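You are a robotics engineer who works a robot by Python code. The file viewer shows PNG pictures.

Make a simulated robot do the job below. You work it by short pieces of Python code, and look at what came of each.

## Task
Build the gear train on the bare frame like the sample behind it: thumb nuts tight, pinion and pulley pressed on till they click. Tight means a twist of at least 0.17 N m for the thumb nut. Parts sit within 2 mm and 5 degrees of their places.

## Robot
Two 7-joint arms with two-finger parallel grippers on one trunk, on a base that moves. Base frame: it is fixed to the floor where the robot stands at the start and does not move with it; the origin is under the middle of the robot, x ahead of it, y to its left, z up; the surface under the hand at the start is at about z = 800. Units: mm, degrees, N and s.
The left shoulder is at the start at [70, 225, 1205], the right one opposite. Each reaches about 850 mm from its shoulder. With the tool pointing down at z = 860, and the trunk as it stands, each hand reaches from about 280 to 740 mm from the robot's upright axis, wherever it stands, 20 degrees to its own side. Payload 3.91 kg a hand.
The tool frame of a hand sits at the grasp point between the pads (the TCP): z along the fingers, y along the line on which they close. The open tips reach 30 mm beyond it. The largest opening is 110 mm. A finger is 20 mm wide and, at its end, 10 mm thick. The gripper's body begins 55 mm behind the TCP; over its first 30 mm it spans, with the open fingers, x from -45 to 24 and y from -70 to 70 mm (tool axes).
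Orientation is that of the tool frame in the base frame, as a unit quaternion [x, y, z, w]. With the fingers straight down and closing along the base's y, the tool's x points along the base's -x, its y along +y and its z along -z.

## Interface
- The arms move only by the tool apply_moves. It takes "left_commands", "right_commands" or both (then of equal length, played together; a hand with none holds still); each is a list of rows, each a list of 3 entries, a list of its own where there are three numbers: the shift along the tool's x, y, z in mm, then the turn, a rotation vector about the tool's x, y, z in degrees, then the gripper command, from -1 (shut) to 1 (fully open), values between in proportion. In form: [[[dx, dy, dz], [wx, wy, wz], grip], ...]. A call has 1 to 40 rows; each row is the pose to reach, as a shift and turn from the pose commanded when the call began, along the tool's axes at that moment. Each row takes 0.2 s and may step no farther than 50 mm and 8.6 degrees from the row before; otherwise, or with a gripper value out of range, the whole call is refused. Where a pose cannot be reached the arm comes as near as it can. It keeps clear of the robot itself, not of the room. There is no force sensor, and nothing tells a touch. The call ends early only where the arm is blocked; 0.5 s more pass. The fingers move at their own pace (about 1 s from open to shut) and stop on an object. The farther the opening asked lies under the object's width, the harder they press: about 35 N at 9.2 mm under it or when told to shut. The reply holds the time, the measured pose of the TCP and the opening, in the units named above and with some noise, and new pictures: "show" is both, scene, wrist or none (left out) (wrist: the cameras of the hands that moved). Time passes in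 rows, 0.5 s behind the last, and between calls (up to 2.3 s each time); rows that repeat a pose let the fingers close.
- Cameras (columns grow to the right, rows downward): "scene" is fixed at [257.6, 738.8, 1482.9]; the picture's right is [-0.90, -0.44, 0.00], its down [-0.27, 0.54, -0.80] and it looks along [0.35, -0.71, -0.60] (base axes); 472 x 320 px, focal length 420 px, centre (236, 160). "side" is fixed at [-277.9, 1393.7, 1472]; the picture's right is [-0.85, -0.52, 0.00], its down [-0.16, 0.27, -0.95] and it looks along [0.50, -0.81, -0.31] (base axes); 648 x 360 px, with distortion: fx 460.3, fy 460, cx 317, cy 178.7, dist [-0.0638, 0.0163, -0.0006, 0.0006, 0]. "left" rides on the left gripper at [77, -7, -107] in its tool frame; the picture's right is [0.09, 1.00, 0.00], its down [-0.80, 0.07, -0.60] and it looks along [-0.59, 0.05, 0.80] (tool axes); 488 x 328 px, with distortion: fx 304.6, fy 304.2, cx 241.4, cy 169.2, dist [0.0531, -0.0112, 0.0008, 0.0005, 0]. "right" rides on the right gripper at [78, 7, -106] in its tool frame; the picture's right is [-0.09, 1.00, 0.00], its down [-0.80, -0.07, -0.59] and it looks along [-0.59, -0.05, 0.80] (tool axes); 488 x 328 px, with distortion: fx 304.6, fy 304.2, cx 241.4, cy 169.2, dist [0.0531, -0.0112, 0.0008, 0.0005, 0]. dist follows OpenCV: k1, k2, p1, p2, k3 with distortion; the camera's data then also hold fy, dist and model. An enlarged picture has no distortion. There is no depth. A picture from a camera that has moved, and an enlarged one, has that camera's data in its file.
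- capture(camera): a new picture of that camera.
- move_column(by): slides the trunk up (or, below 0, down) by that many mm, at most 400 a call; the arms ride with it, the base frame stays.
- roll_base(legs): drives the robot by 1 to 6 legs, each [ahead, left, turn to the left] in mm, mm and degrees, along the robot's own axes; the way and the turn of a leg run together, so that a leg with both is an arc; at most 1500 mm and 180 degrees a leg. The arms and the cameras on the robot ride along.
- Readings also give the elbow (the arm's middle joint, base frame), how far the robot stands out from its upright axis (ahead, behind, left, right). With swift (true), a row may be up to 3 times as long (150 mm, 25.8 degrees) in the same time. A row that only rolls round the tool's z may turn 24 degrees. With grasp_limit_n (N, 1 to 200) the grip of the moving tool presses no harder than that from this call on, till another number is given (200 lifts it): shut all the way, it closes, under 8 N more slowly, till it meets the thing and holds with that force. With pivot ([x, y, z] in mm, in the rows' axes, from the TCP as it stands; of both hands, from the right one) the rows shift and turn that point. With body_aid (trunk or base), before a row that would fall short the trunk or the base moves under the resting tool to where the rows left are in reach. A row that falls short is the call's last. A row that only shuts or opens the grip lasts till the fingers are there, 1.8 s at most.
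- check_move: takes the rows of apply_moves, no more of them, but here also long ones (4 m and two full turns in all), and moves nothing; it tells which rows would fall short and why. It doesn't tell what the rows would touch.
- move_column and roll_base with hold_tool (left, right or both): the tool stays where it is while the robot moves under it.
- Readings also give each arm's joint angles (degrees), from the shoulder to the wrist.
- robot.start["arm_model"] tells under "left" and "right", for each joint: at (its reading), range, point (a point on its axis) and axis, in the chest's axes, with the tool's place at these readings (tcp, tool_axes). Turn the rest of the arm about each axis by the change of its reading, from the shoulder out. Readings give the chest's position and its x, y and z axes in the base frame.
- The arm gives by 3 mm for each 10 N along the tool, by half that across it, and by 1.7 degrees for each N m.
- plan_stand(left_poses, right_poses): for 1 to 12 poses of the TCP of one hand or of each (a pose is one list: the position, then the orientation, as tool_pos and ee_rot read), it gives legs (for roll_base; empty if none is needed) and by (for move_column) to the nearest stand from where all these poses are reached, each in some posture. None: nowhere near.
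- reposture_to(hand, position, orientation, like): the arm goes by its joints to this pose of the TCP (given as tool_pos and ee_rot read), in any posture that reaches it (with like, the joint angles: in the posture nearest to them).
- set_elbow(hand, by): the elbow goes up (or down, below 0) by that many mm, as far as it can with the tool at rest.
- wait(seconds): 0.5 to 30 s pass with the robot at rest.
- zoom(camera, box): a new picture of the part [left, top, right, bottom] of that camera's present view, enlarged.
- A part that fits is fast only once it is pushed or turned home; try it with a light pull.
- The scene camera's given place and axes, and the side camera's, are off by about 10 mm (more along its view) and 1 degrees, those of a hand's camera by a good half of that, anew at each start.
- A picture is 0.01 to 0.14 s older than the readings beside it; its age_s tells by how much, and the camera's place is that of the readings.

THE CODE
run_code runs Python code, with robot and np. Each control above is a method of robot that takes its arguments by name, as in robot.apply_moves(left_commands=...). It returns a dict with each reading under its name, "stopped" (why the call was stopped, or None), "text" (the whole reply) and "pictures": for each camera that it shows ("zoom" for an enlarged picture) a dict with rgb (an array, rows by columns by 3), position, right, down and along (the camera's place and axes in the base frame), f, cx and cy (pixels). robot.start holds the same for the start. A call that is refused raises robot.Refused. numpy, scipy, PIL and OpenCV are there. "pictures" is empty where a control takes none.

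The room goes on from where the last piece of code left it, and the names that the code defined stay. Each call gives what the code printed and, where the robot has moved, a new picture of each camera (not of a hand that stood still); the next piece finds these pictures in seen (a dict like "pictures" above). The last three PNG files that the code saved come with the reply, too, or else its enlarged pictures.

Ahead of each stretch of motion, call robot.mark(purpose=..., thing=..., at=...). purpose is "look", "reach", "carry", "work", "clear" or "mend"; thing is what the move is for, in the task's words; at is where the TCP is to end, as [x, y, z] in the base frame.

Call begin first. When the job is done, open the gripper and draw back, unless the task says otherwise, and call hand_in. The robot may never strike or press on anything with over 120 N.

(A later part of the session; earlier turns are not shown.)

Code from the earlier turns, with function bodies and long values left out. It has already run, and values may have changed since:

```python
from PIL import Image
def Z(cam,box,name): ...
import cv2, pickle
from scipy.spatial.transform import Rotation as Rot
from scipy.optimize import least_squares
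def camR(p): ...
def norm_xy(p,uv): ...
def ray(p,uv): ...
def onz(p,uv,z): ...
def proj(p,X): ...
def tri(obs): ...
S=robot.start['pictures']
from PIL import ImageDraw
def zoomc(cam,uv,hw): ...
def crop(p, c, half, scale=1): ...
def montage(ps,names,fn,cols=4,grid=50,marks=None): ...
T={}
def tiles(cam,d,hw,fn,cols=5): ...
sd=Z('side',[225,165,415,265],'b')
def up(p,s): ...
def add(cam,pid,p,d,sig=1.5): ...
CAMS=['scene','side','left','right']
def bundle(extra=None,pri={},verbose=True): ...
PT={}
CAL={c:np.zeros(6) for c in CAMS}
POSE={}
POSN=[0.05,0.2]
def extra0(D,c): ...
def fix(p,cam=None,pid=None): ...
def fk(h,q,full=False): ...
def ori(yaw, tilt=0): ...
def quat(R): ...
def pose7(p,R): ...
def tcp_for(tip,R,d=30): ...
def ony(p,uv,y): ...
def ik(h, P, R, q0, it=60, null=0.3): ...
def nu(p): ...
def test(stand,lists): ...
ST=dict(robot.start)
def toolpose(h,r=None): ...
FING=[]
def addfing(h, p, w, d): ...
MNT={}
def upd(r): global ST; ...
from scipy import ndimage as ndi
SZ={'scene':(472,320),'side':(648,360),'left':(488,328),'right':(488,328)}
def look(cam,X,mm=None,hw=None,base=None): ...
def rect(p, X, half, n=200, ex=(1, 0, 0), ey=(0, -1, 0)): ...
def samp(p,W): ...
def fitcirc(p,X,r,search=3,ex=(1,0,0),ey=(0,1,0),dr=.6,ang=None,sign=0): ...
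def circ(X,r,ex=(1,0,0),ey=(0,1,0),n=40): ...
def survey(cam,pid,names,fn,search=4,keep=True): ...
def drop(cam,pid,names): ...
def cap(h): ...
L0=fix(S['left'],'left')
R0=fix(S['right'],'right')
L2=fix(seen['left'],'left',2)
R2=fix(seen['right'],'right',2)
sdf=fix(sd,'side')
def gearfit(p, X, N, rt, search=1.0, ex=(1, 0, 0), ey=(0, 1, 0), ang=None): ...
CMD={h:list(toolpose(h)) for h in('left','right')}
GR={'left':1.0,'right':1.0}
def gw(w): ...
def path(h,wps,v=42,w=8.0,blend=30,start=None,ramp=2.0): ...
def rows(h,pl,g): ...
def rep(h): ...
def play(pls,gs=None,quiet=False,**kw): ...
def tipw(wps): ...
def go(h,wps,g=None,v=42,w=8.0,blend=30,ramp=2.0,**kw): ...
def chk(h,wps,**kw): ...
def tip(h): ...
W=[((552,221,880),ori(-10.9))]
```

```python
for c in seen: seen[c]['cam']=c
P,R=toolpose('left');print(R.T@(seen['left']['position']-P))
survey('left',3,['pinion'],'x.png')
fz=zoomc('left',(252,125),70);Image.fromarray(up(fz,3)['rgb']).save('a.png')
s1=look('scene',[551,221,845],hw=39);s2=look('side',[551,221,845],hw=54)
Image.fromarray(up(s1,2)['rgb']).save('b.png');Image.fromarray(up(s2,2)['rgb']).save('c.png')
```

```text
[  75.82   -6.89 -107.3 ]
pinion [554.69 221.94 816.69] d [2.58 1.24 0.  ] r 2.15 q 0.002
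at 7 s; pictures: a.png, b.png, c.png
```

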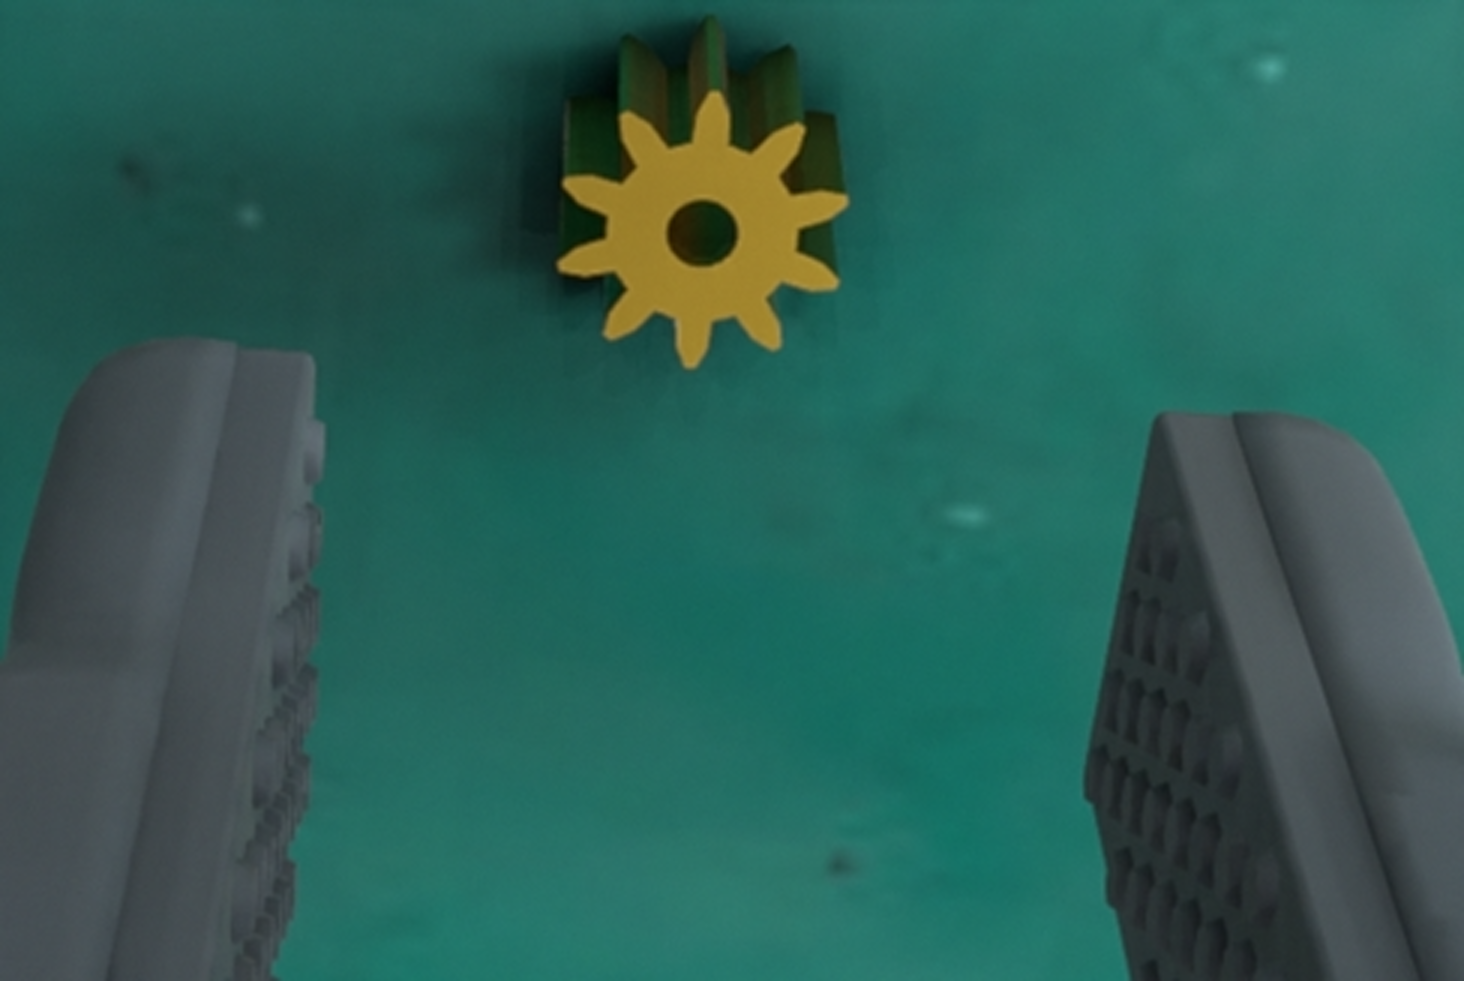

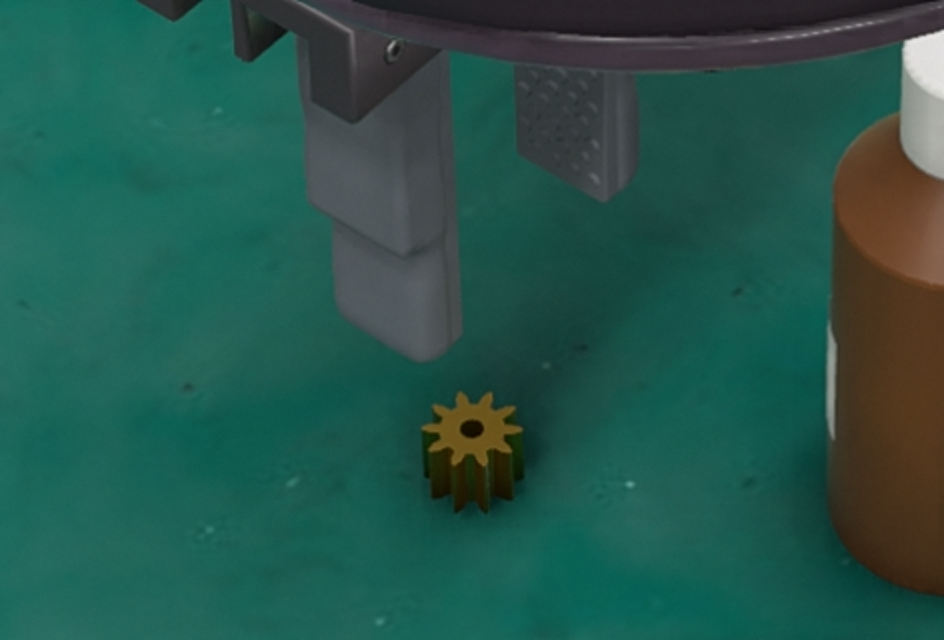

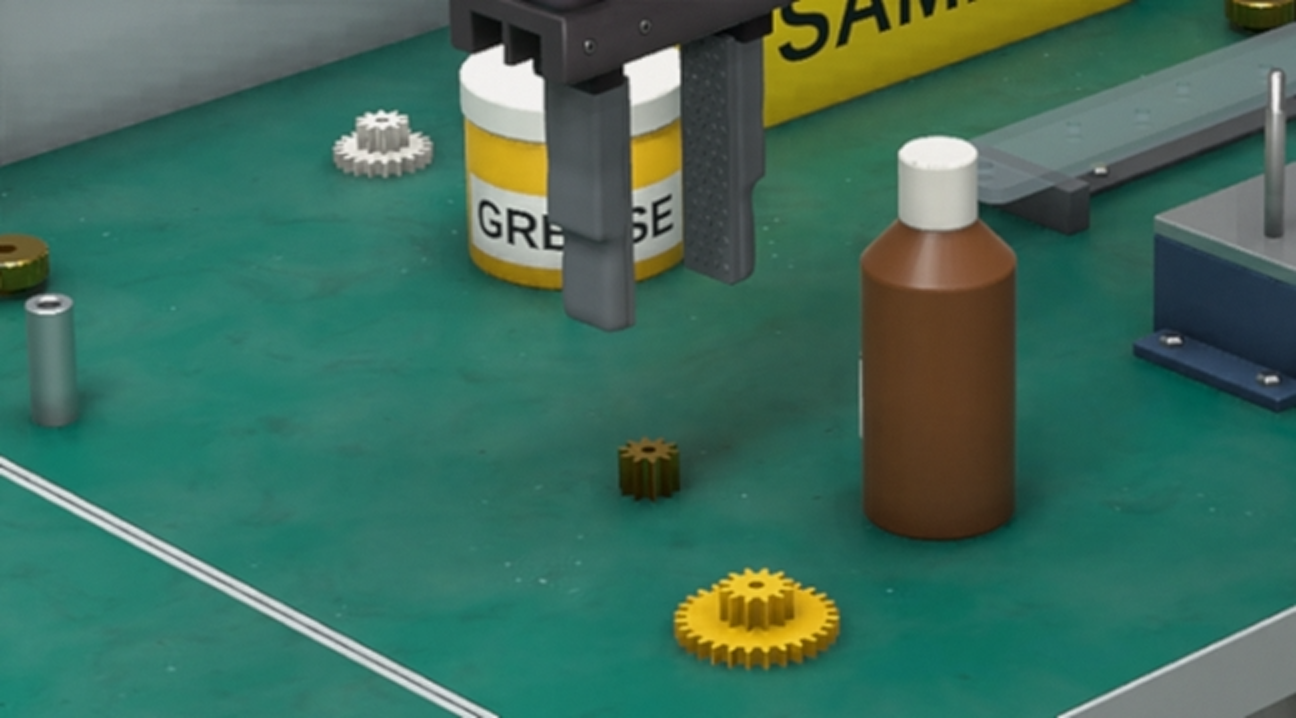

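```python
addfing('left',up(fz,3),36.5,{(1,-1):(315,353),(1,1):(1156,412),(-1,1):(1083,792)})
FIXF=[]
def addfixf(h,cam,p,d):
    P,R=toolpose(h)
    for k,uv in d.items():
        n='f_%s_%s_%d_%d'%(h,ST['t'],k[0],k[1]);add(cam,0,p,{n:uv},2.5)
        w=ST[h+'_gripper_width']
        if n not in PT:PT[n]=P+R@np.array([10*k[0],k[1]*w/2,30]);FIXF.append((n,P,R,k,w))
addfixf('left','scene',up(s1,2),{(1,-1):(604,203),(-1,-1):(517,153)})
addfixf('left','side',up(s2,2),{(1,-1):(733,284),(-1,-1):(684,265)})
MT={'left':[[77.2,-7.81,-107.28],[78.17,-7.95,-107.39],[78.16,-8.38,-106.54],[77.37,-7.8,-108.34],[75.82,-6.89,-107.3],[77,-7,-107]],'right':[[78.78,7.9,-107.76],[79.03,6,-107.32],[78.25,8.6,-106.87],[78,7,-106]]}
MR={'left':[MNT['left'][0][1]],'right':[MNT['right'][0][1]]}
def mount(h,e=None):
    e=CAL[h] if e is None else e
    t=np.mean(MT[h],0);R=Rot.from_matrix(np.array(MR[h])).mean().as_matrix()
    return t+R@e[3:],R@Rot.from_rotvec(np.radians(e[:3])).as_matrix()
def notemount(h):
    P,R=toolpose(h);MT[h].append(R.T@(seen[h]['position']-P));MR[h].append(R.T@camR(seen[h]));return MT[h][-1]
MR['left'].append(toolpose('left')[1].T@camR(seen['left']))
PT['fg']=np.array([10,3,30.])
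add('side',0,S['side'],{'fg':(300,100)},1e6)
def extra1(D,c):
    out=list(extra0(D,c));a,d,zt=D['fg']
    M={h:mount(h,c[CAMS.index(h)]) for h in('left','right')}
    for o in FING:
        t,R=M[o['h']];v=R.T@(np.array([o['k'][0]*a,o['k'][1]*(o['w']/2+d),zt])-t);out+=list((v[:2]/v[2]-o['xy'])/o['s'])
    for n,P,R,k,w in FIXF: out+=list((D[n]-P-R@np.array([k[0]*a,k[1]*(w/2+d),zt]))/.6)
    out+=[(a-10)/.5,(zt-30)/.5,(d-2)/3]
    return out
bundle(extra1)
print(np.round(extra1(PT,np.array([CAL[k] for k in CAMS])),1))
```

```text
rms 0.4602339058361354
scene [-0.6  -0.56 -0.16  6.46  3.27 -5.16] +- [0.11 0.1  0.09 1.66 2.11 2.  ]
side [ 0.16 -0.35  0.11 -2.36 -1.35  2.4 ] +- [0.11 0.11 0.11 3.28 3.42 3.89]
left [-0.26 -0.33  0.45 -2.56 -2.09  8.59] +- [0.14 0.13 0.07 0.38 0.47 0.58]
right [ 0.02  0.4  -0.15 -0.66  8.12  8.31] +- [0.16 0.16 0.07 0.48 0.52 0.55]
A [488.13  48.29 837.32] [0.69 1.16 1.11]
B [419.37  65.2  837.32] [0.92 1.59 1.11]
C [ 362.11 -162.67  837.32] [0.78 1.49 1.11]
D [ 430.88 -180.62  837.32] [0.82 1.51 1.11]
big [ 542.75 -158.65  818.77] [0.68 0.67 0.94]
black [ 673.76 -432.64  823.01] [1.31 1.21 1.38]
blue [ 389.26 -340.99  813.32] [0.99 1.62 0.96]
f_left_6.6_-1_-1 [556.81 200.27 861.32] [0.47 0.52 0.71]
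f_left_6.6_1_-1 [537.85 204.02 861.22] [0.47 0.52 0.71]
fg [ 9.68  0.55 29.94] [0.07 0.11 0.5 ]
nut1 [811.36 203.36 812.01] [1.08 0.75 0.97]
nut2 [ 590.09 -205.22  812.01] [0.8  0.75 0.97]
p0 [442.34  18.66 849.37] [0.73 1.45 1.23]
p1 [443.58  -2.72 879.89] [0.67 1.3  1.07]
p2 [429.95 -24.47 879.89] [0.67 1.34 1.08]
p3 [430.9  -53.11 879.9 ] [0.7  1.39 1.08]
p4 [415.55 -82.49 879.92] [0.71 1.44 1.08]
p5 [ 414.26 -116.46  879.87] [0.82 1.85 1.29]
pinion [556.57 220.09 811.64] [0.55 0.45 0.99]
plL [578.21   1.74 818.79] [0.6  0.73 0.94]
plR [ 527.92 -199.34  818.76] [0.7  0.68 0.94]
pulley [ 652.6  -327.48  814.15] [1.25 0.93 1.54]
red [ 722.25 -357.08  813.32] [1.33 1.05 0.96]
sp1 [864.8  169.65 835.84] [1.22 0.79 0.95]
sp2 [734.36 271.11 835.85] [0.88 0.68 0.94]
studL [449.68  43.98 891.25] [0.73 1.48 1.19]
studR [ 400.02 -157.77  891.25] [0.82 1.86 1.2 ]
white [777.24  56.21 813.34] [1.02 0.77 0.95]
yellow [480.21 278.87 813.32] [0.52 0.5  0.94]
[-0.  -0.1  0.2  0.   0.   0.1  0.   0.   0.   0.  -0.   0.   0.   0.2  0.1  0.1  0.4  0.6  0.1  0.5  0.   2.1  0.1 -0.6  0.1  0.9 -0.2 -0.3 -0.
  0.3 -0.5  0.1 -0.5  0.1  0.6 -7.7  0.5 -0.1  0.   0.4 -0.1  0.2 -0.6 -0.1 -0.5]
at 7 s; pictures: none, as the robot has not moved
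```

```python
FING[:]=[o for o in FING if not(o['w']==36.5 and o['k']==(-1,1))]
def extra1(D,c):
    out=list(extra0(D,c));a,d,zt=D['fg']
    M={h:mount(h,c[CAMS.index(h)]) for h in('left','right')}
    for o in FING:
        t,R=M[o['h']];v=R.T@(np.array([o['k'][0]*a,o['k'][1]*(o['w']/2+d),zt])-t);out+=list((v[:2]/v[2]-o['xy'])/o['s'])
    for n,P,R,k,w in FIXF: out+=list((D[n]-P-R@np.array([k[0]*a,k[1]*(w/2+d),zt]))/.6)
    out+=[(a-10)/.5,(zt-30)/.1,(d-.5)/1]
    return out
bundle(extra1,verbose=False);print(CAL,PT['fg'],PT['pinion'],POSE)
def truetool(h,pf):
    t,Rm=mount(h);R=camR(pf)@Rm.T;return np.array(pf['position'])-R@t,R
def vert(p,uv,X):
    o,d=ray(p,uv);k=((np.array(X)[:2]-o[:2])@d[:2])/(d[:2]@d[:2]);return o+k*d
f3=fix(up(fz,3),'left',3)
t=onz(f3,(713,92),PT['pinion'][2]);print('tip r',np.linalg.norm(t-PT['pinion']),'bottom',vert(f3,(710,16),t))
sf=fix(up(s2,2),'side');t=onz(sf,(651,462),PT['pinion'][2]);print(vert(sf,(651,501),t))
Pt,Rt=truetool('left',f3);print(Pt,Pt-CMD['left'][0],np.degrees(Rot.from_matrix(Rt@CMD['left'][1].T).as_rotvec()))
print(gearfit(f3,PT['pinion'],10,9))
```

```text
{'scene': array([-0.6 , -0.54, -0.13,  6.31,  3.23, -5.39]), 'side': array([ 0.17, -0.33,  0.13, -2.75, -1.19,  2.02]), 'left': array([-0.28, -0.34,  0.49, -2.6 , -2.04,  8.47]), 'right': array([ 0.05,  0.4 , -0.15, -0.64,  8.18,  8.27])} [ 9.6  0.6 30. ] [556.62 220.13 811.68] {('left', 0): array([ 0.03, -0.03, -0.01, -0.05, -0.08, -0.14]), ('right', 0): array([ 0.02,  0.02,  0.05,  0.15, -0.03, -0.03]), ('left', 2): array([-0.08, -0.  ,  0.01,  0.02,  0.38,  0.13]), ('right', 2): array([ 0.  ,  0.01, -0.04,  0.03, -0.07,  0.02]), ('left', 3): array([ 0.06, -0.01, -0.  , -0.11, -0.75, -0.13])}
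tip r 8.793334247766403 bottom [547.97 221.69 799.51]
[551.   227.67 799.51]
[551.5  220.76 890.71] [-0.5  -0.24  0.71] [-0.28  0.06 -0.28]
(np.float64(-10.841193809683993), np.float64(0.203934024436421))
at 7 s; pictures: none, as the robot has not moved
```

```python
E={'left':np.array([-.5,-.24,.7]),'right':np.zeros(3)}
def grip(h,g,**kw): return play({h:[tuple(CMD[h])]},{h:g},**kw)
tg=np.array([556.6,220.1,804.3])-E['left']
robot.mark(purpose='reach',thing='pinion',at=(tg+[0,0,30]).tolist())
go('left',[(tg+[0,0,22],ori(-10.7)),(tg,ori(-10.7))],g=gw(30),v=25,blend=15)
grip('left',-1)
for c in('left',):cap(c)
fz=zoomc('left',(252,135),60);Image.fromarray(up(fz,2)['rgb']).save('a.png')
s2=look('side',[556,220,815],hw=30);Image.fromarray(up(s2,1)['rgb']).save('b.png')
```

```text
["left joints allow a turn about the tool's z of: [310.0, -30.0]"]
left t 8.0 pos [557.8 219.5 835.6] tip [557.73 219.39 805.6 ] meas-cmd [ 0.7  -0.84  2.  ] rot [-0.22  0.14  0.03] w 30.2 q [100.4, 70.9, -124.3, 117.2, -66.3, -7.7, 135.0] chest z 1205.8
["left joints allow a turn about the tool's z of: [310.0, -30.0]"]
left t 8.9 pos [558.  219.  835.9] tip [557.99 218.94 805.9 ] meas-cmd [ 0.9  -1.34  2.3 ] rot [-0.11  0.01  0.03] w 15.8 q [100.5, 70.8, -124.3, 117.3, -66.4, -7.9, 135.2] chest z 1205.8
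at 9 s; pictures: scene, left, side, a.png, b.png
```

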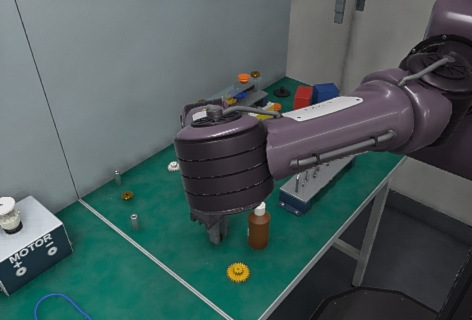

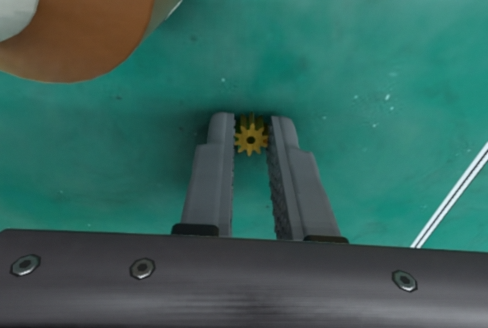

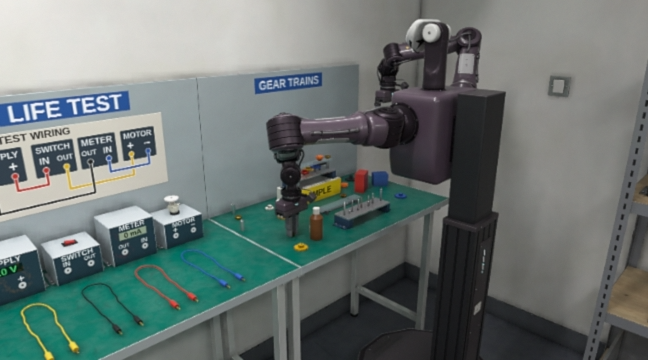

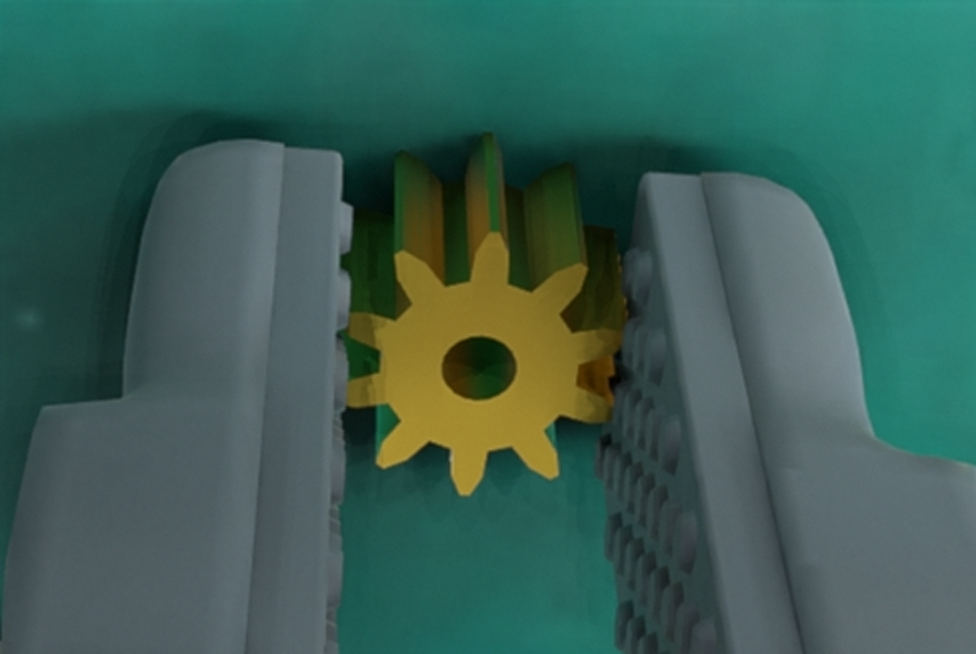

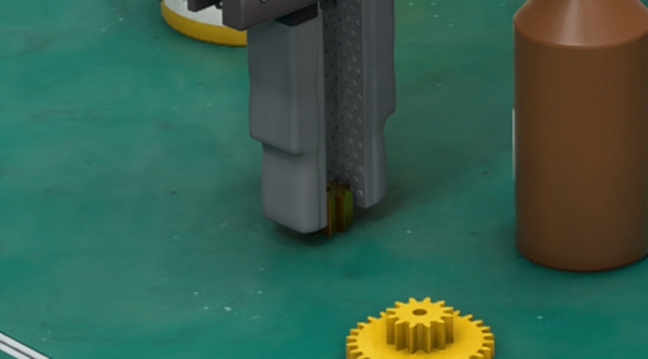

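```python
def tp(p,h=None):
    h=h or p['cam'];t,R=mount(h);q=dict(p);q['position']=t;q['right'],q['down'],q['along']=R.T;return q
addfing('left',up(fz,2),15.8,{(1,-1):(342,151),(1,1):(643,172)})
print(notemount('left'))
robot.mark(purpose='carry',thing='pinion',at=[442,19,890])
W=[((556,220,885),ori(-14)),((525,140,925),ori(-45)),((485,62,920),ori(-72))]
chk('left',W+[((442,19,905),ori(-104)),((442,19,845),ori(-104))])
go('left',W,blend=50)
```

```text
[  78.7   -6.9 -107. ]
17 every row is in reach
["left joints allow a turn about the tool's z of: [290.0, -50.0]"]
left t 12.2 pos [485.6  63.8 950.3] tip [485.38  63.81 920.3 ] meas-cmd [0.6 1.8 0.3] rot [ 0.02  0.41 -0.02] w 15.8 q [117.0, 44.1, -115.7, 135.0, -72.1, 9.2, 118.1] chest z 1204.2
at 12 s; pictures: scene, left, side
```

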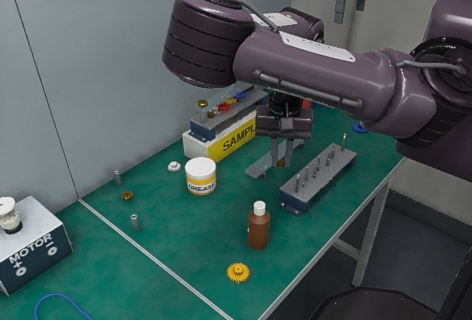

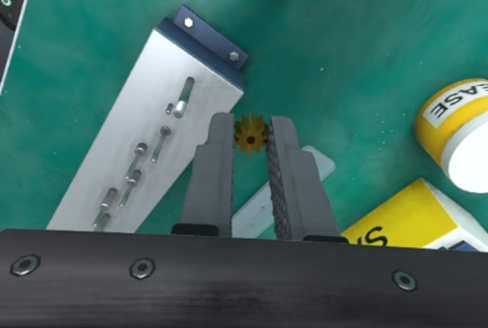

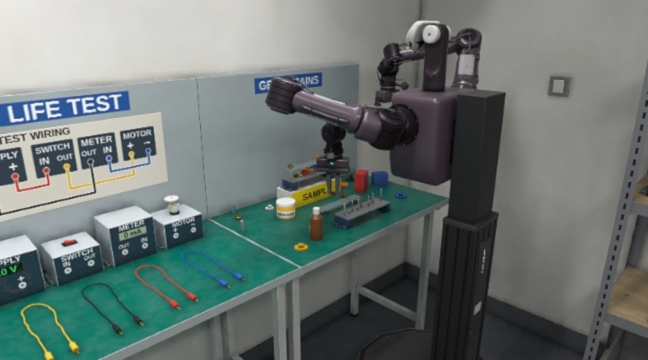

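```python
print(notemount('left'))
def mosaic(cam,box,s=6):
    # sharp composite of several enlargements, as one undistorted picture
    W,H=SZ[cam];b=seen[cam];f=b['f']*s
    cs=norm_xy(b,[(box[0],box[1]),(box[2],box[1]),(box[0],box[3]),(box[2],box[3])])
    lo=cs.min(0);hi=cs.max(0);w,h=((hi-lo)*f).astype(int)
    out=np.zeros((h,w,3),np.uint8);best=np.full((h,w),-1.);cx,cy=-lo*f
    hw=W/s/2;hh=H/s/2
    nx=max(1,int(np.ceil((box[2]-box[0])/(2*hw*.88))));ny=max(1,int(np.ceil((box[3]-box[1])/(2*hh*.88))))
    for j in range(ny):
        for i in range(nx):
            p=zoomc(cam,(box[0]+(i+.5)*(box[2]-box[0])/nx,box[1]+(j+.5)*(box[3]-box[1])/ny),hw)
            k=f/p['f'];M=np.array([[k,0,cx-k*p['cx']],[0,k,cy-k*p['cy']]])
            hh_,ww_=p['rgb'].shape[:2];yy,xx=np.mgrid[:hh_,:ww_];wt=np.minimum(np.minimum(xx,ww_-1-xx),np.minimum(yy,hh_-1-yy)).astype(np.float32)+1
            a=cv2.warpAffine(p['rgb'],M,(w,h),flags=cv2.INTER_CUBIC,borderMode=cv2.BORDER_REPLICATE);m=cv2.warpAffine(wt,M,(w,h))
            sel=(m>best)&(m>0);out[sel]=a[sel];best[sel]=m[sel]
    q={k:p[k] for k in('position','right','down','along')};q.update(f=f,cx=cx,cy=cy,rgb=out,cam=cam);return q
def save(p,fn,marks=None,s=1,lines=None):
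    if s!=1:p=up(p,s)
    im=Image.fromarray(p['rgb']).copy();d=ImageDraw.Draw(im)
    if marks is not None:
        for m in proj(p,marks): d.line([m[0]-5,m[1],m[0]+5,m[1]],fill='magenta');d.line([m[0],m[1]-5,m[0],m[1]+5],fill='magenta')
    if lines is not None:
        for m in proj(p,lines): d.ellipse([m[0]-.7,m[1]-.7,m[0]+.7,m[1]+.7],fill='magenta')
    im.save(fn)
M4=mosaic('left',[85,5,280,232]);print(M4['rgb'].shape)
save(fix(M4),'a.png',[PT[k] for k in('studL','p0','p1','p2','p3','p4','A','B')])
```

```text
[  77.54   -6.88 -107.36]
(1349, 1155, 3)
at 12 s; pictures: a.png
```

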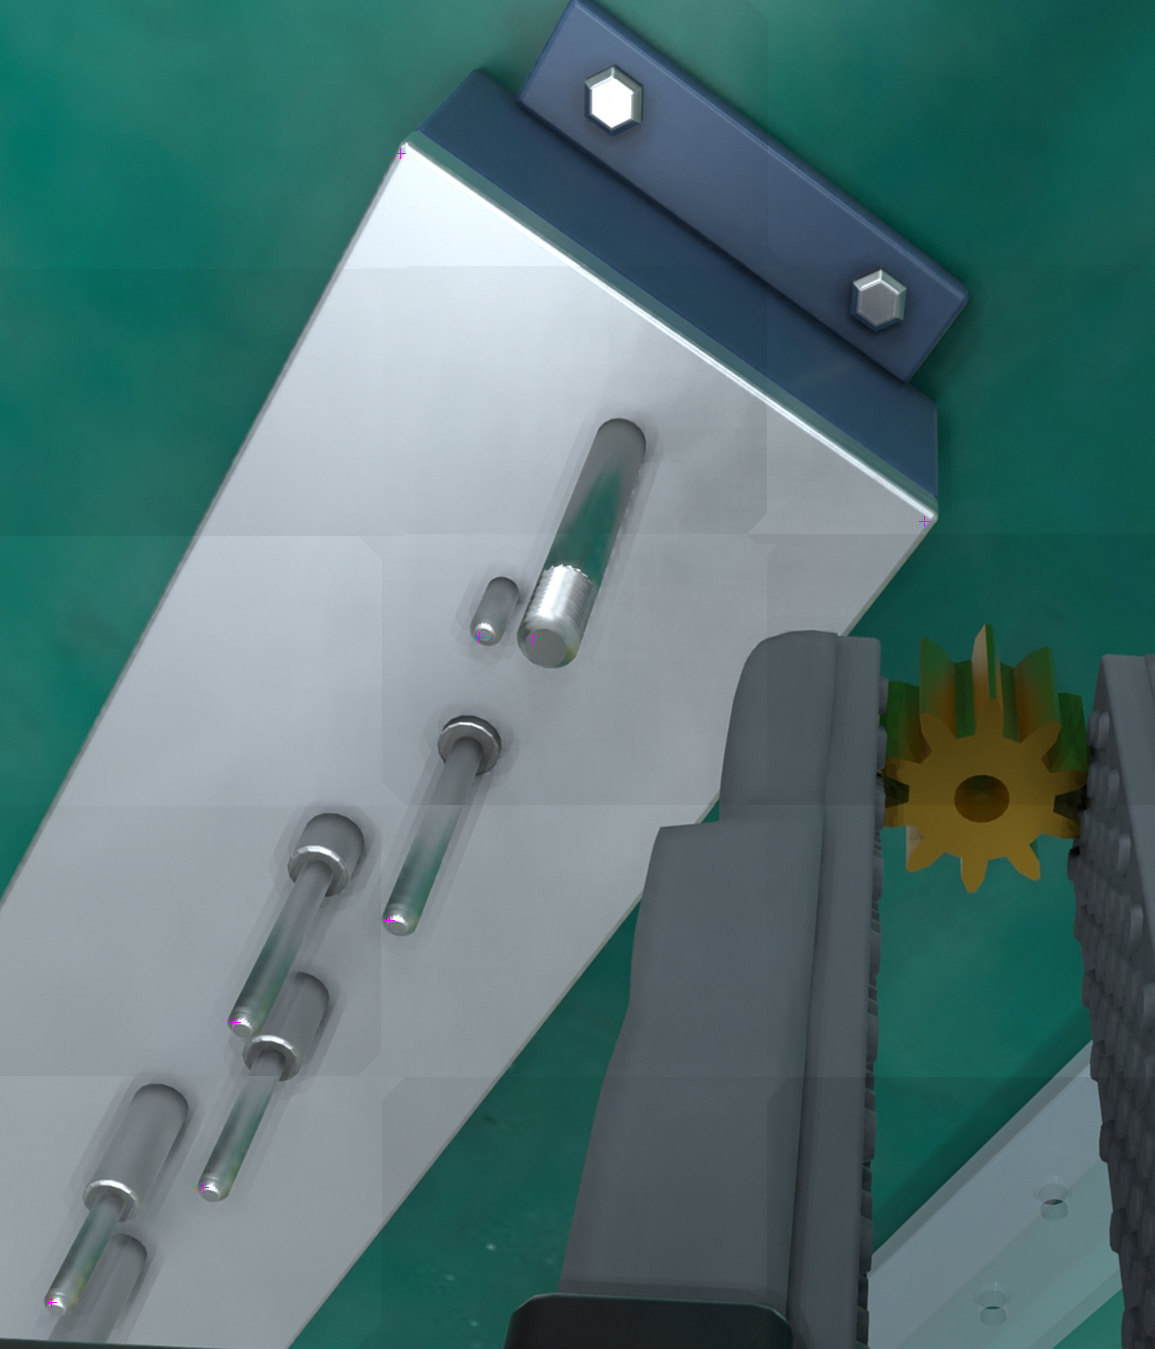

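```python
def picks(p,d,fn,half=30,s=4,cols=5):
    ps=[crop(p,uv,half,s) for uv in d.values()]
    montage(ps,list(d),fn,cols,20,[[(half*s+(s-1)/2,half*s+(s-1)/2)]]*len(ps))
    return dict(zip(d,ps))
d=dict(studL=(545,648),p0=(484,635),p1=(397,924),p2=(242,1026),p3=(211,1191),p4=(56,1307),b1=(613,102),b2=(879,299),A=(934,517),B=(405,147))
C4=picks(M4,d,'a.png',35,4)
```

```text
at 12 s; pictures: a.png
```

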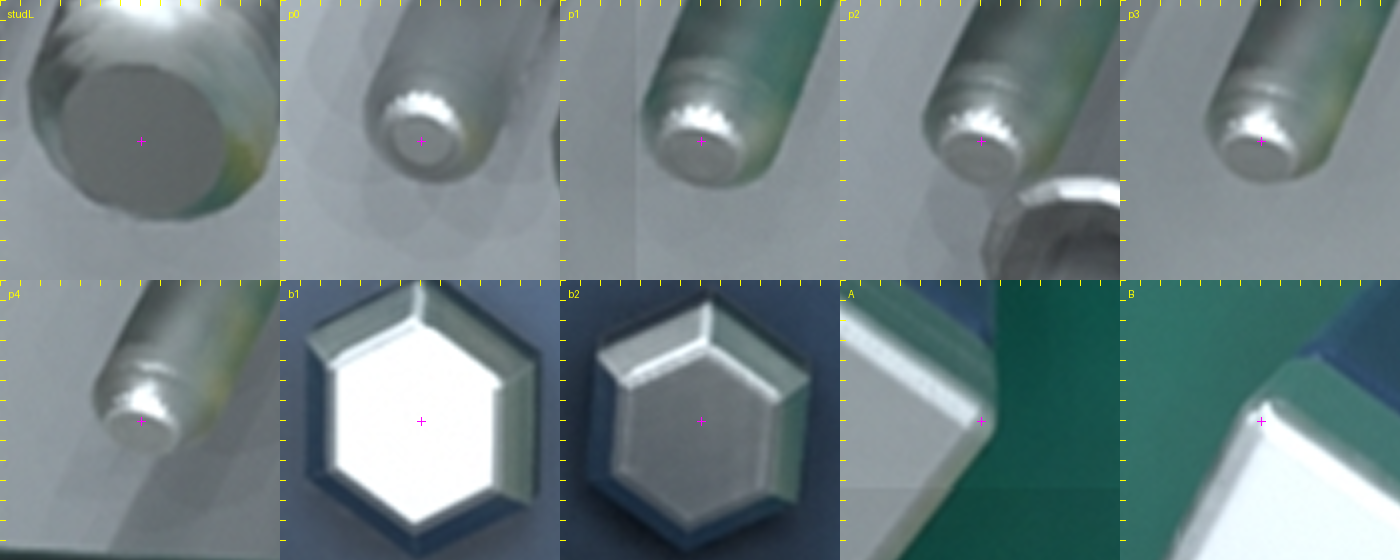

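```python
def addp(cam,pid,C,d,sig=4):
    for n,uv in d.items(): add(cam,pid,C[n],{n:uv},sig)
addp('left',4,C4,dict(studL=(142,140),p0=(139,138),p1=(137,154),p2=(139,155),p3=(139,156),p4=(138,153),b1=(133,142),b2=(136,154)))
addp('left',4,C4,dict(A=(130,147),B=(141,135)),10)
_e1=extra1
def extra2(D,c):
    return _e1(D,c)+[(D['b1'][2]-D['b2'][2])/.1,(D['b1'][2]-D['A'][2]+32)/5]
bundle(extra2)
print(POSE)
tg=PT['p0']*[1,1,0]+[0,0,876]-np.array([.5,1,.5])
robot.mark(purpose='carry',thing='pinion',at=(tg+[0,0,30]).tolist())
go('left',[(tg+[2,2,36],ori(-96)),(tg,ori(-96))],blend=20,v=30)
```

```text
rms 0.4700767267285711
scene [-0.6  -0.51 -0.16  5.62  2.88 -5.4 ] +- [0.11 0.1  0.08 1.58 1.91 1.89]
side [ 0.17 -0.3   0.08 -3.9  -1.51  2.51] +- [0.1  0.1  0.1  2.98 3.12 3.73]
left [-0.26 -0.25  0.54 -3.32 -1.97  8.4 ] +- [0.13 0.12 0.07 0.32 0.35 0.38]
right [ 0.03  0.43 -0.14 -0.75  8.16  8.05] +- [0.15 0.15 0.07 0.45 0.42 0.35]
A [487.74  49.15 838.29] [0.49 0.63 0.71]
B [418.9   66.45 838.29] [0.48 0.6  0.71]
C [ 361.86 -161.98  838.28] [0.67 1.12 0.72]
D [ 430.56 -179.91  838.28] [0.7  1.14 0.72]
b1 [435.89  71.34 806.29] [0.61 1.35 5.05]
b2 [474.95  61.57 806.29] [0.67 1.53 5.05]
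big [ 542.58 -158.54  819.34] [0.62 0.62 0.72]
black [ 673.32 -432.31  823.71] [1.22 1.11 1.21]
blue [ 389.07 -341.26  813.71] [0.92 1.59 0.77]
f_left_6.6_-1_-1 [556.94 200.13 861.47] [0.48 0.51 0.53]
f_left_6.6_1_-1 [538.04 203.83 861.33] [0.47 0.51 0.52]
fg [ 9.61  0.68 30.  ] [0.06 0.09 0.1 ]
nut1 [811.29 203.3  812.54] [1.   0.7  0.77]
nut2 [ 589.88 -205.09  812.55] [0.74 0.69 0.77]
p0 [441.91  19.97 850.56] [0.45 0.67 0.78]
p1 [443.61  -2.86 880.38] [0.44 0.71 0.71]
p2 [430.01 -24.58 880.38] [0.45 0.79 0.72]
p3 [431.07 -53.22 880.36] [0.47 0.88 0.72]
p4 [415.45 -82.56 880.46] [0.5  0.98 0.72]
p5 [ 414.14 -116.16  880.55] [0.73 1.64 1.05]
pinion [556.65 220.03 811.99] [0.51 0.43 0.82]
plL [578.06   1.87 819.35] [0.55 0.66 0.73]
plR [ 527.74 -199.22  819.33] [0.64 0.63 0.72]
pulley [ 652.27 -327.28  814.78] [1.19 0.85 1.41]
red [ 722.04 -356.86  813.71] [1.25 0.96 0.77]
sp1 [864.76 169.55 836.26] [1.14 0.73 0.77]
sp2 [734.43 271.1  836.27] [0.82 0.64 0.77]
studL [450.11  43.6  891.41] [0.41 0.61 0.75]
studR [ 400.05 -158.28  891.41] [0.7  1.3  0.77]
white [777.09  56.18 813.72] [0.96 0.69 0.76]
yellow [480.31 278.88 813.71] [0.47 0.47 0.75]
{('left', 0): array([ 0.02, -0.03, -0.03, -0.08,  0.  , -0.15]), ('right', 0): array([ 0.02,  0.01,  0.05,  0.13,  0.  , -0.06]), ('left', 2): array([-0.09, -0.  ,  0.01,  0.05,  0.38,  0.21]), ('right', 2): array([ 0.  ,  0.01, -0.04,  0.04, -0.07,  0.02]), ('left', 3): array([ 0.05,  0.01,  0.  ,  0.11, -0.62, -0.12]), ('left', 4): array([ 0.03, -0.01,  0.01, -0.42, -0.19,  0.22])}
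["left joints allow a turn about the tool's z of: [290.0, -70.0]"]
left t 14.0 pos [441.9  18.6 904.1] tip [441.86  18.56 874.1 ] meas-cmd [ 0.49 -0.37 -1.4 ] rot [-0.08  0.09 -0.  ] w 15.8 q [108.9, 30.1, -116.8, 134.6, -66.5, -0.1, 106.8] chest z 1205.2
at 14 s; pictures: scene, left, side
```

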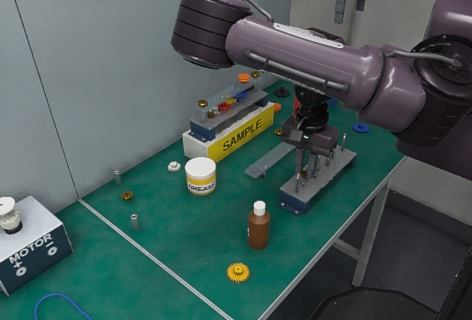

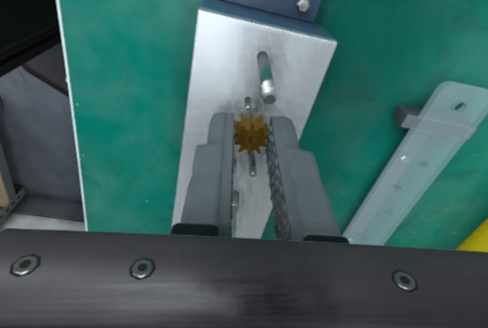

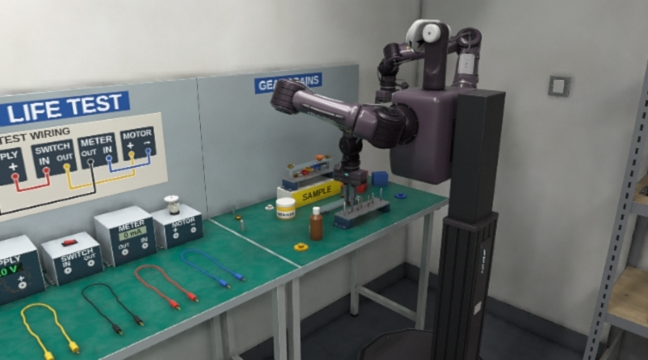

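```python
print(notemount('left'))
M5=mosaic('left',[190,0,345,215]);
d={n:proj(fix(M5),PT[n])[0] for n in('studL','p0','p1','p2','b2','A','B')}
C5=picks(M5,d,'a.png',35,4)
save(fix(M5),'b.png')
s1=look('scene',[442,15,865],hw=30);s2=look('side',[442,15,865],hw=25)
montage([up(s1,1.5),up(s2,1.3)],['scene','side'],'c.png',2)
```

```text
[  78.32   -6.38 -107.81]
at 14 s; pictures: a.png, b.png, c.png
```

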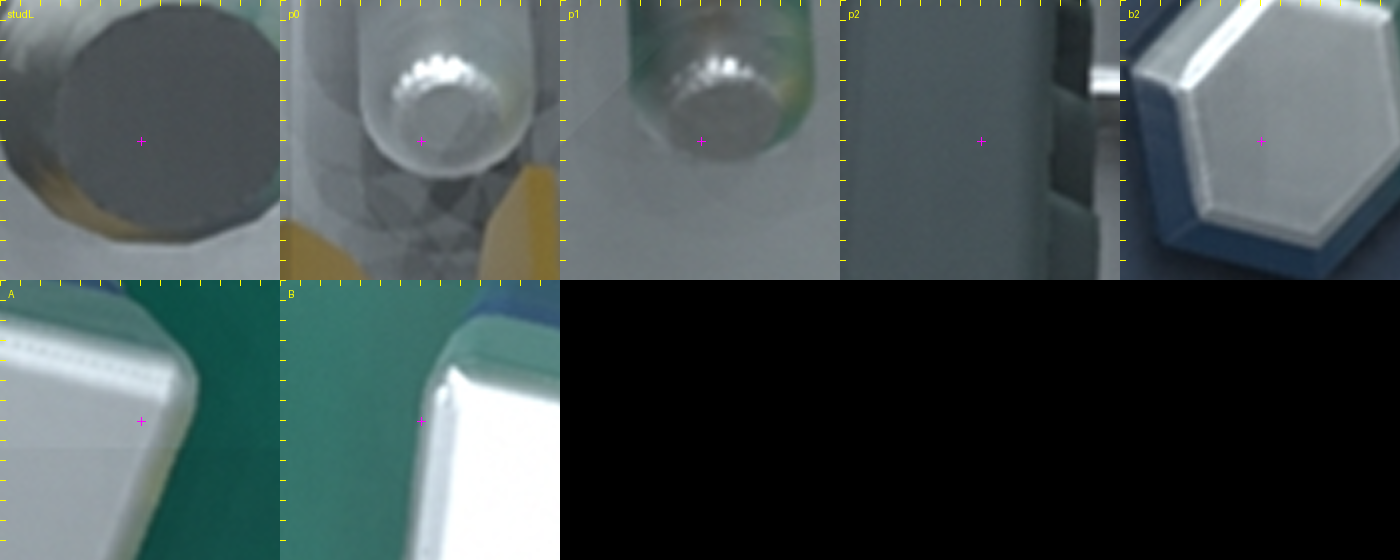

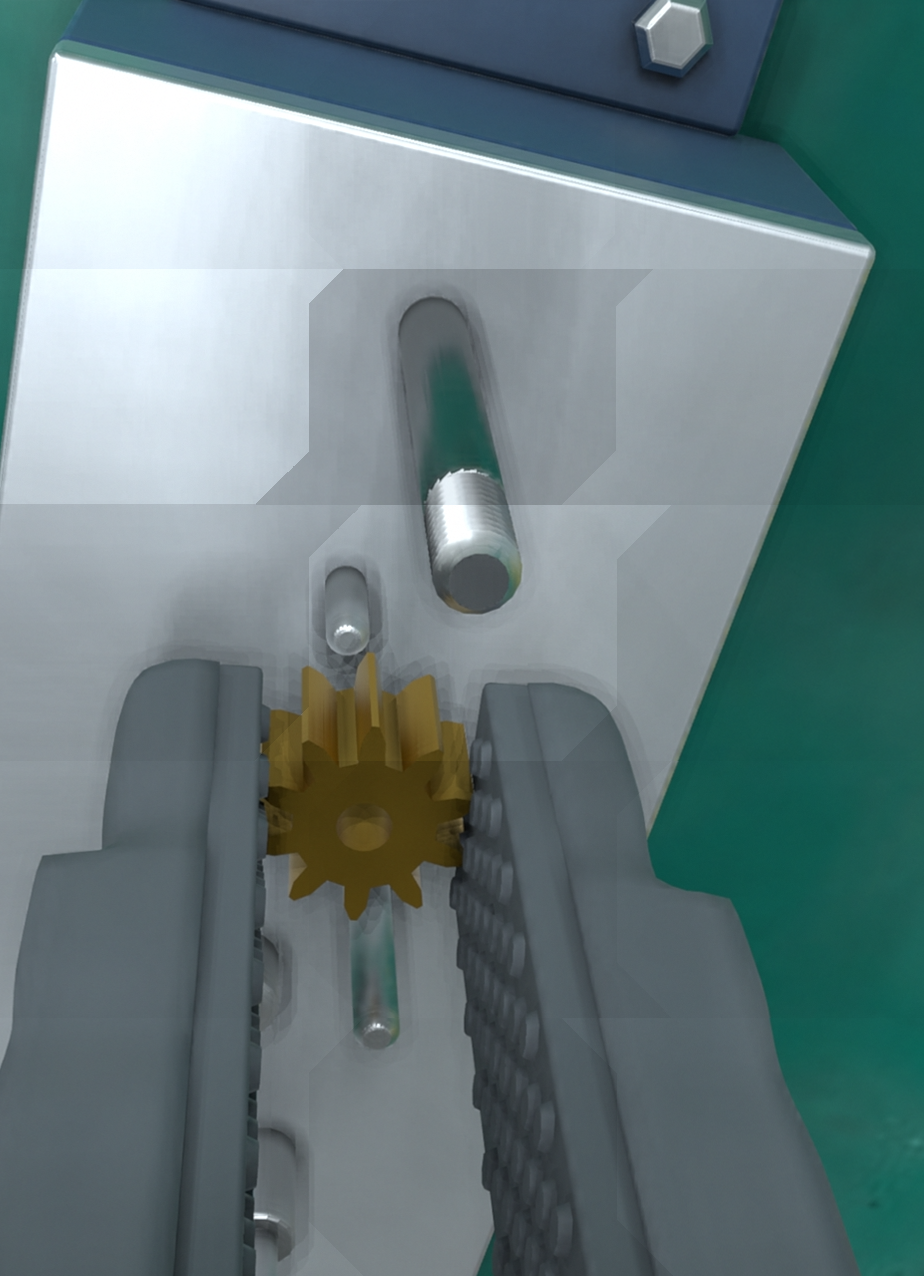

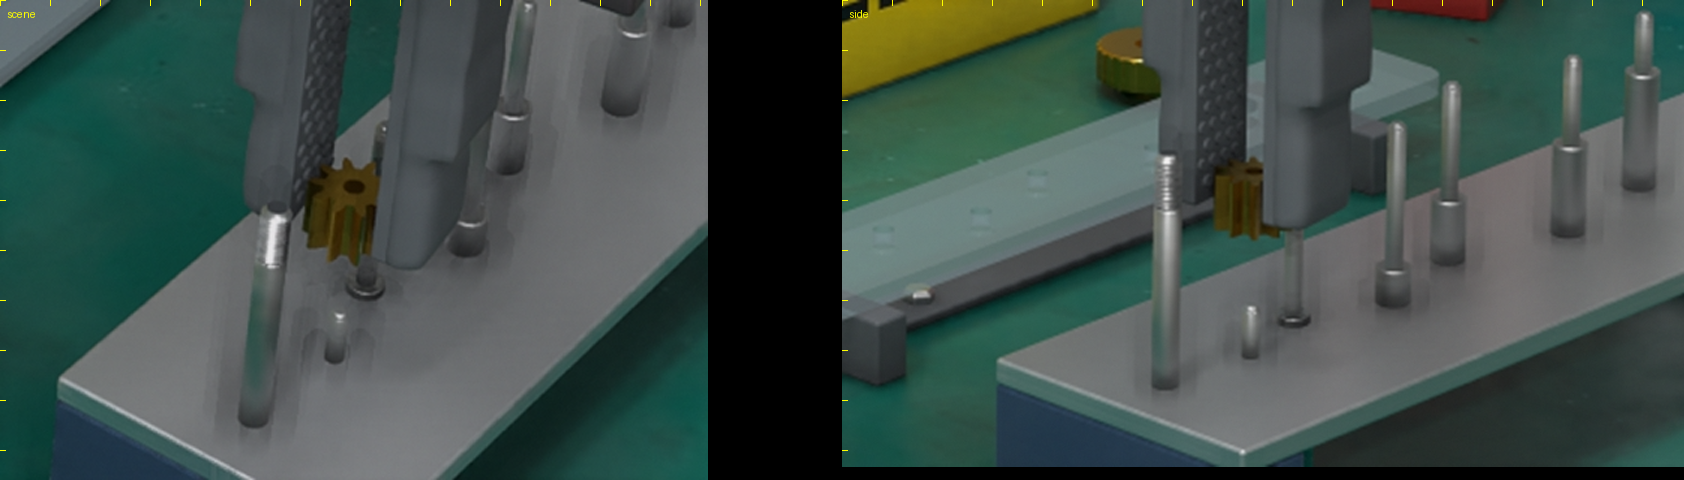

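```python
addp('left',5,C5,dict(studL=(177,120),p0=(169,120),p1=(164,124),b2=(173,118)))
addp('left',5,C5,dict(A=(175,105),B=(170,100)),10)
FR=dict(studL=3,studR=3,p0=2,p1=4,p2=4,p3=4,p4=4,p5=4)
def feet(cam,pid,M,names,fn):
    pf=fix(M,cam,pid);ls=[]
    for n in names:
        X=np.r_[PT[n][:2],PT['A'][2]];d=pf['position']-X;a0=np.degrees(np.arctan2(d[1],d[0]))
        Xc,r,q=fitcirc(pf,X,FR[n],search=1.0,dr=.35,ang=a0+np.arange(-88,89,4))
        print(n,Xc-X,'r %.2f q %.3f'%(r,q));ls.append(circ(Xc,r))
        if q<.06:add(cam,pid,M,{n+'_f':proj(pf,Xc)[0]},2)
    save(pf,fn,lines=np.vstack(ls))
def extra3(D,c):
    o=extra2(D,c)
    for n in FR:
        if n+'_f' in D:o+=list((D[n+'_f']-np.r_[D[n][:2],D['A'][2]])/.05)
    return o
add('scene',0,up(s1,1.5),{'h5':(354,187),'p0':(339.5,313),'studL':(276,205)},1.2)
add('side',0,up(s2,1.3),{'h5':(1255-842,171.5),'p0':(1251-842,306.5),'studL':(1168-842,156)},1.2)
add('left',5,M5,{'h5':(362,828)},1.5)
bundle(extra3,verbose=False)
feet('left',4,M4,['studL','p0','p1','p2','p3','p4'],'x.png');feet('left',5,M5,['studL','p0'],'y.png')
bundle(extra3);print(POSE)
# scale of the pinion in the free view and in the hand
def toothfit(p,X,N,ph,r0,ex=(1,0,0),ey=(0,1,0)):
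    ex=np.array(ex,float);ey=np.array(ey,float);pts=[]
    for k in range(N):
        a=np.radians(ph+k*360/N);D=np.cos(a)*ex+np.sin(a)*ey;rr=np.linspace(r0-.8,r0+.8,81)
        g=np.linalg.norm(ndi.gaussian_filter1d(samp(p,X+rr[:,None]*D),3,axis=0,order=1,mode='nearest'),axis=1);pts.append((a,rr[g.argmax()]))
    pts=np.array(pts);s=least_squares(lambda x:pts[:,1]-x[2]-x[0]*np.cos(pts[:,0])-x[1]*np.sin(pts[:,0]),[0,0,r0],loss='cauchy',f_scale=.05)
    return X+s.x[0]*ex+s.x[1]*ey,s.x[2],np.round(s.fun,2)
f3=fix(T['left',3,'pinion'],'left',3);X,r,q=fitcirc(f3,PT['pinion'],2.15,1);print(X,r,toothfit(f3,X,10,-10.8+18,5.7))
ft=tp(fz);X=onz(ft,(479/2-.25,368/2-.25),23.5);X,r,q=fitcirc(ft,X,2.15,1);ph=gearfit(ft,X,10,9);print(X,r,ph,toothfit(ft,X,10,ph[0]+18,5.7))
Pt,Rt=truetool('left',fix(M5,'left',5));print('h5 in tool',Rt.T@(PT['h5']-Pt),'err',Pt-CMD['left'][0],np.degrees(Rot.from_matrix(Rt@CMD['left'][1].T).as_rotvec()))
```

```text
studL [-0.1   0.46  0.  ] r 2.99 q 0.015
p0 [0.04 0.12 0.  ] r 1.98 q 0.014
p1 [-0.13 -0.89  0.  ] r 4.02 q 0.036
p2 [-0.04  0.17  0.  ] r 4.00 q 0.020
p3 [-0.23  0.1   0.  ] r 4.13 q 0.038
p4 [-0.04  0.24  0.  ] r 3.97 q 0.021
studL [-0.14  0.38  0.  ] r 3.05 q 0.014
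p0 [-0.    0.21  0.  ] r 2.01 q 0.016
rms 0.532158446174129
scene [-0.57 -0.53 -0.14  5.75  3.39 -5.24] +- [0.1  0.09 0.07 1.5  1.71 1.72]
side [ 0.14 -0.32  0.1  -3.5  -2.4   2.52] +- [0.1  0.1  0.09 2.75 2.9  3.46]
left [-0.33 -0.21  0.56 -3.6  -2.08  8.56] +- [0.1  0.09 0.06 0.26 0.27 0.37]
right [-0.01  0.44 -0.14 -0.77  8.06  8.08] +- [0.14 0.14 0.07 0.44 0.39 0.35]
A [487.93  49.32 838.35] [0.38 0.46 0.64]
B [419.17  66.55 838.36] [0.37 0.44 0.64]
C [ 362.04 -161.71  838.34] [0.58 0.97 0.64]
D [ 430.73 -179.67  838.34] [0.6  1.   0.64]
b1 [436.15  71.19 805.82] [0.38 0.54 1.6 ]
b2 [475.28  61.39 805.82] [0.42 0.53 1.6 ]
big [ 542.81 -158.51  819.32] [0.55 0.6  0.69]
black [ 673.58 -432.3   823.78] [1.13 1.07 1.2 ]
blue [ 389.33 -341.19  813.64] [0.84 1.57 0.76]
f_left_6.6_-1_-1 [557.06 200.2  861.54] [0.47 0.51 0.53]
f_left_6.6_1_-1 [538.16 203.9  861.39] [0.46 0.5  0.52]
fg [ 9.61  0.66 30.  ] [0.06 0.09 0.1 ]
h5 [442.66  18.39 880.55] [0.34 0.55 0.64]
nut1 [811.62 203.26 812.56] [0.91 0.64 0.76]
nut2 [ 590.13 -205.07  812.57] [0.67 0.66 0.75]
p0 [442.15  19.87 850.26] [0.34 0.5  0.62]
p0_f [442.15  19.88 838.35] [0.34 0.5  0.64]
p1 [443.76  -2.99 880.27] [0.34 0.57 0.59]
p1_f [443.76  -3.   838.36] [0.34 0.57 0.64]
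p2 [430.21 -24.53 880.32] [0.36 0.61 0.6 ]
p2_f [430.21 -24.53 838.35] [0.36 0.61 0.64]
p3 [431.24 -53.18 880.28] [0.38 0.69 0.6 ]
p3_f [431.24 -53.18 838.35] [0.38 0.69 0.64]
p4 [415.66 -82.46 880.4 ] [0.41 0.77 0.6 ]
p4_f [415.66 -82.46 838.35] [0.41 0.78 0.64]
p5 [ 414.27 -115.88  880.64] [0.68 1.58 1.01]
pinion [556.92 219.97 811.91] [0.47 0.41 0.8 ]
plL [578.28   1.91 819.34] [0.5  0.62 0.7 ]
plR [ 527.98 -199.2   819.32] [0.57 0.61 0.69]
pulley [ 652.6  -327.27  814.72] [1.12 0.82 1.4 ]
red [ 722.44 -356.86  813.63] [1.15 0.93 0.76]
sp1 [865.07 169.49 836.33] [1.04 0.67 0.75]
sp2 [734.69 271.04 836.33] [0.77 0.6  0.75]
studL [450.24  43.65 891.48] [0.32 0.45 0.57]
studL_f [450.24  43.66 838.34] [0.32 0.45 0.64]
studR [ 400.19 -157.94  891.49] [0.62 1.12 0.61]
white [777.42  56.12 813.66] [0.87 0.64 0.75]
yellow [480.58 278.84 813.63] [0.44 0.46 0.74]
{('left', 0): array([ 0.04, -0.04, -0.02, -0.11, -0.08, -0.16]), ('right', 0): array([ 0.02,  0.01,  0.05,  0.14,  0.01, -0.03]), ('left', 2): array([-0.07, -0.01,  0.01,  0.02,  0.32,  0.19]), ('right', 2): array([-0.  ,  0.02, -0.03,  0.05, -0.06,  0.01]), ('left', 3): array([ 0.05,  0.02,  0.  ,  0.2 , -0.58, -0.12]), ('left', 4): array([ 0.04,  0.02,  0.03, -0.28, -0.23,  0.14]), ('left', 5): array([-0.05, -0.02, -0.02, -0.15,  0.14,  0.19])}
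[556.95 219.97 811.91] 2.1420884364738995 (array([556.95, 219.96, 811.91]), np.float64(5.683996297452768), array([-0.  ,  0.  ,  0.  ,  0.  ,  0.  , -0.  , -0.01,  0.01,  0.01, -0.01]))
[-0.27 -0.05 23.5 ] 2.146147377760017 (np.float64(0.09932218719185053), np.float64(0.05391755135317088)) (array([-0.27, -0.06, 23.5 ]), np.float64(5.717438952695051), array([ 0.  ,  0.01, -0.01,  0.13, -0.02,  0.  , -0.  ,  0.02, -0.02,  0.  ]))
h5 in tool [-0.66 -0.12 23.91] err [ 1.46  0.09 -1.04] [-0.05  0.07  0.04]
at 14 s; pictures: x.png, y.png
```

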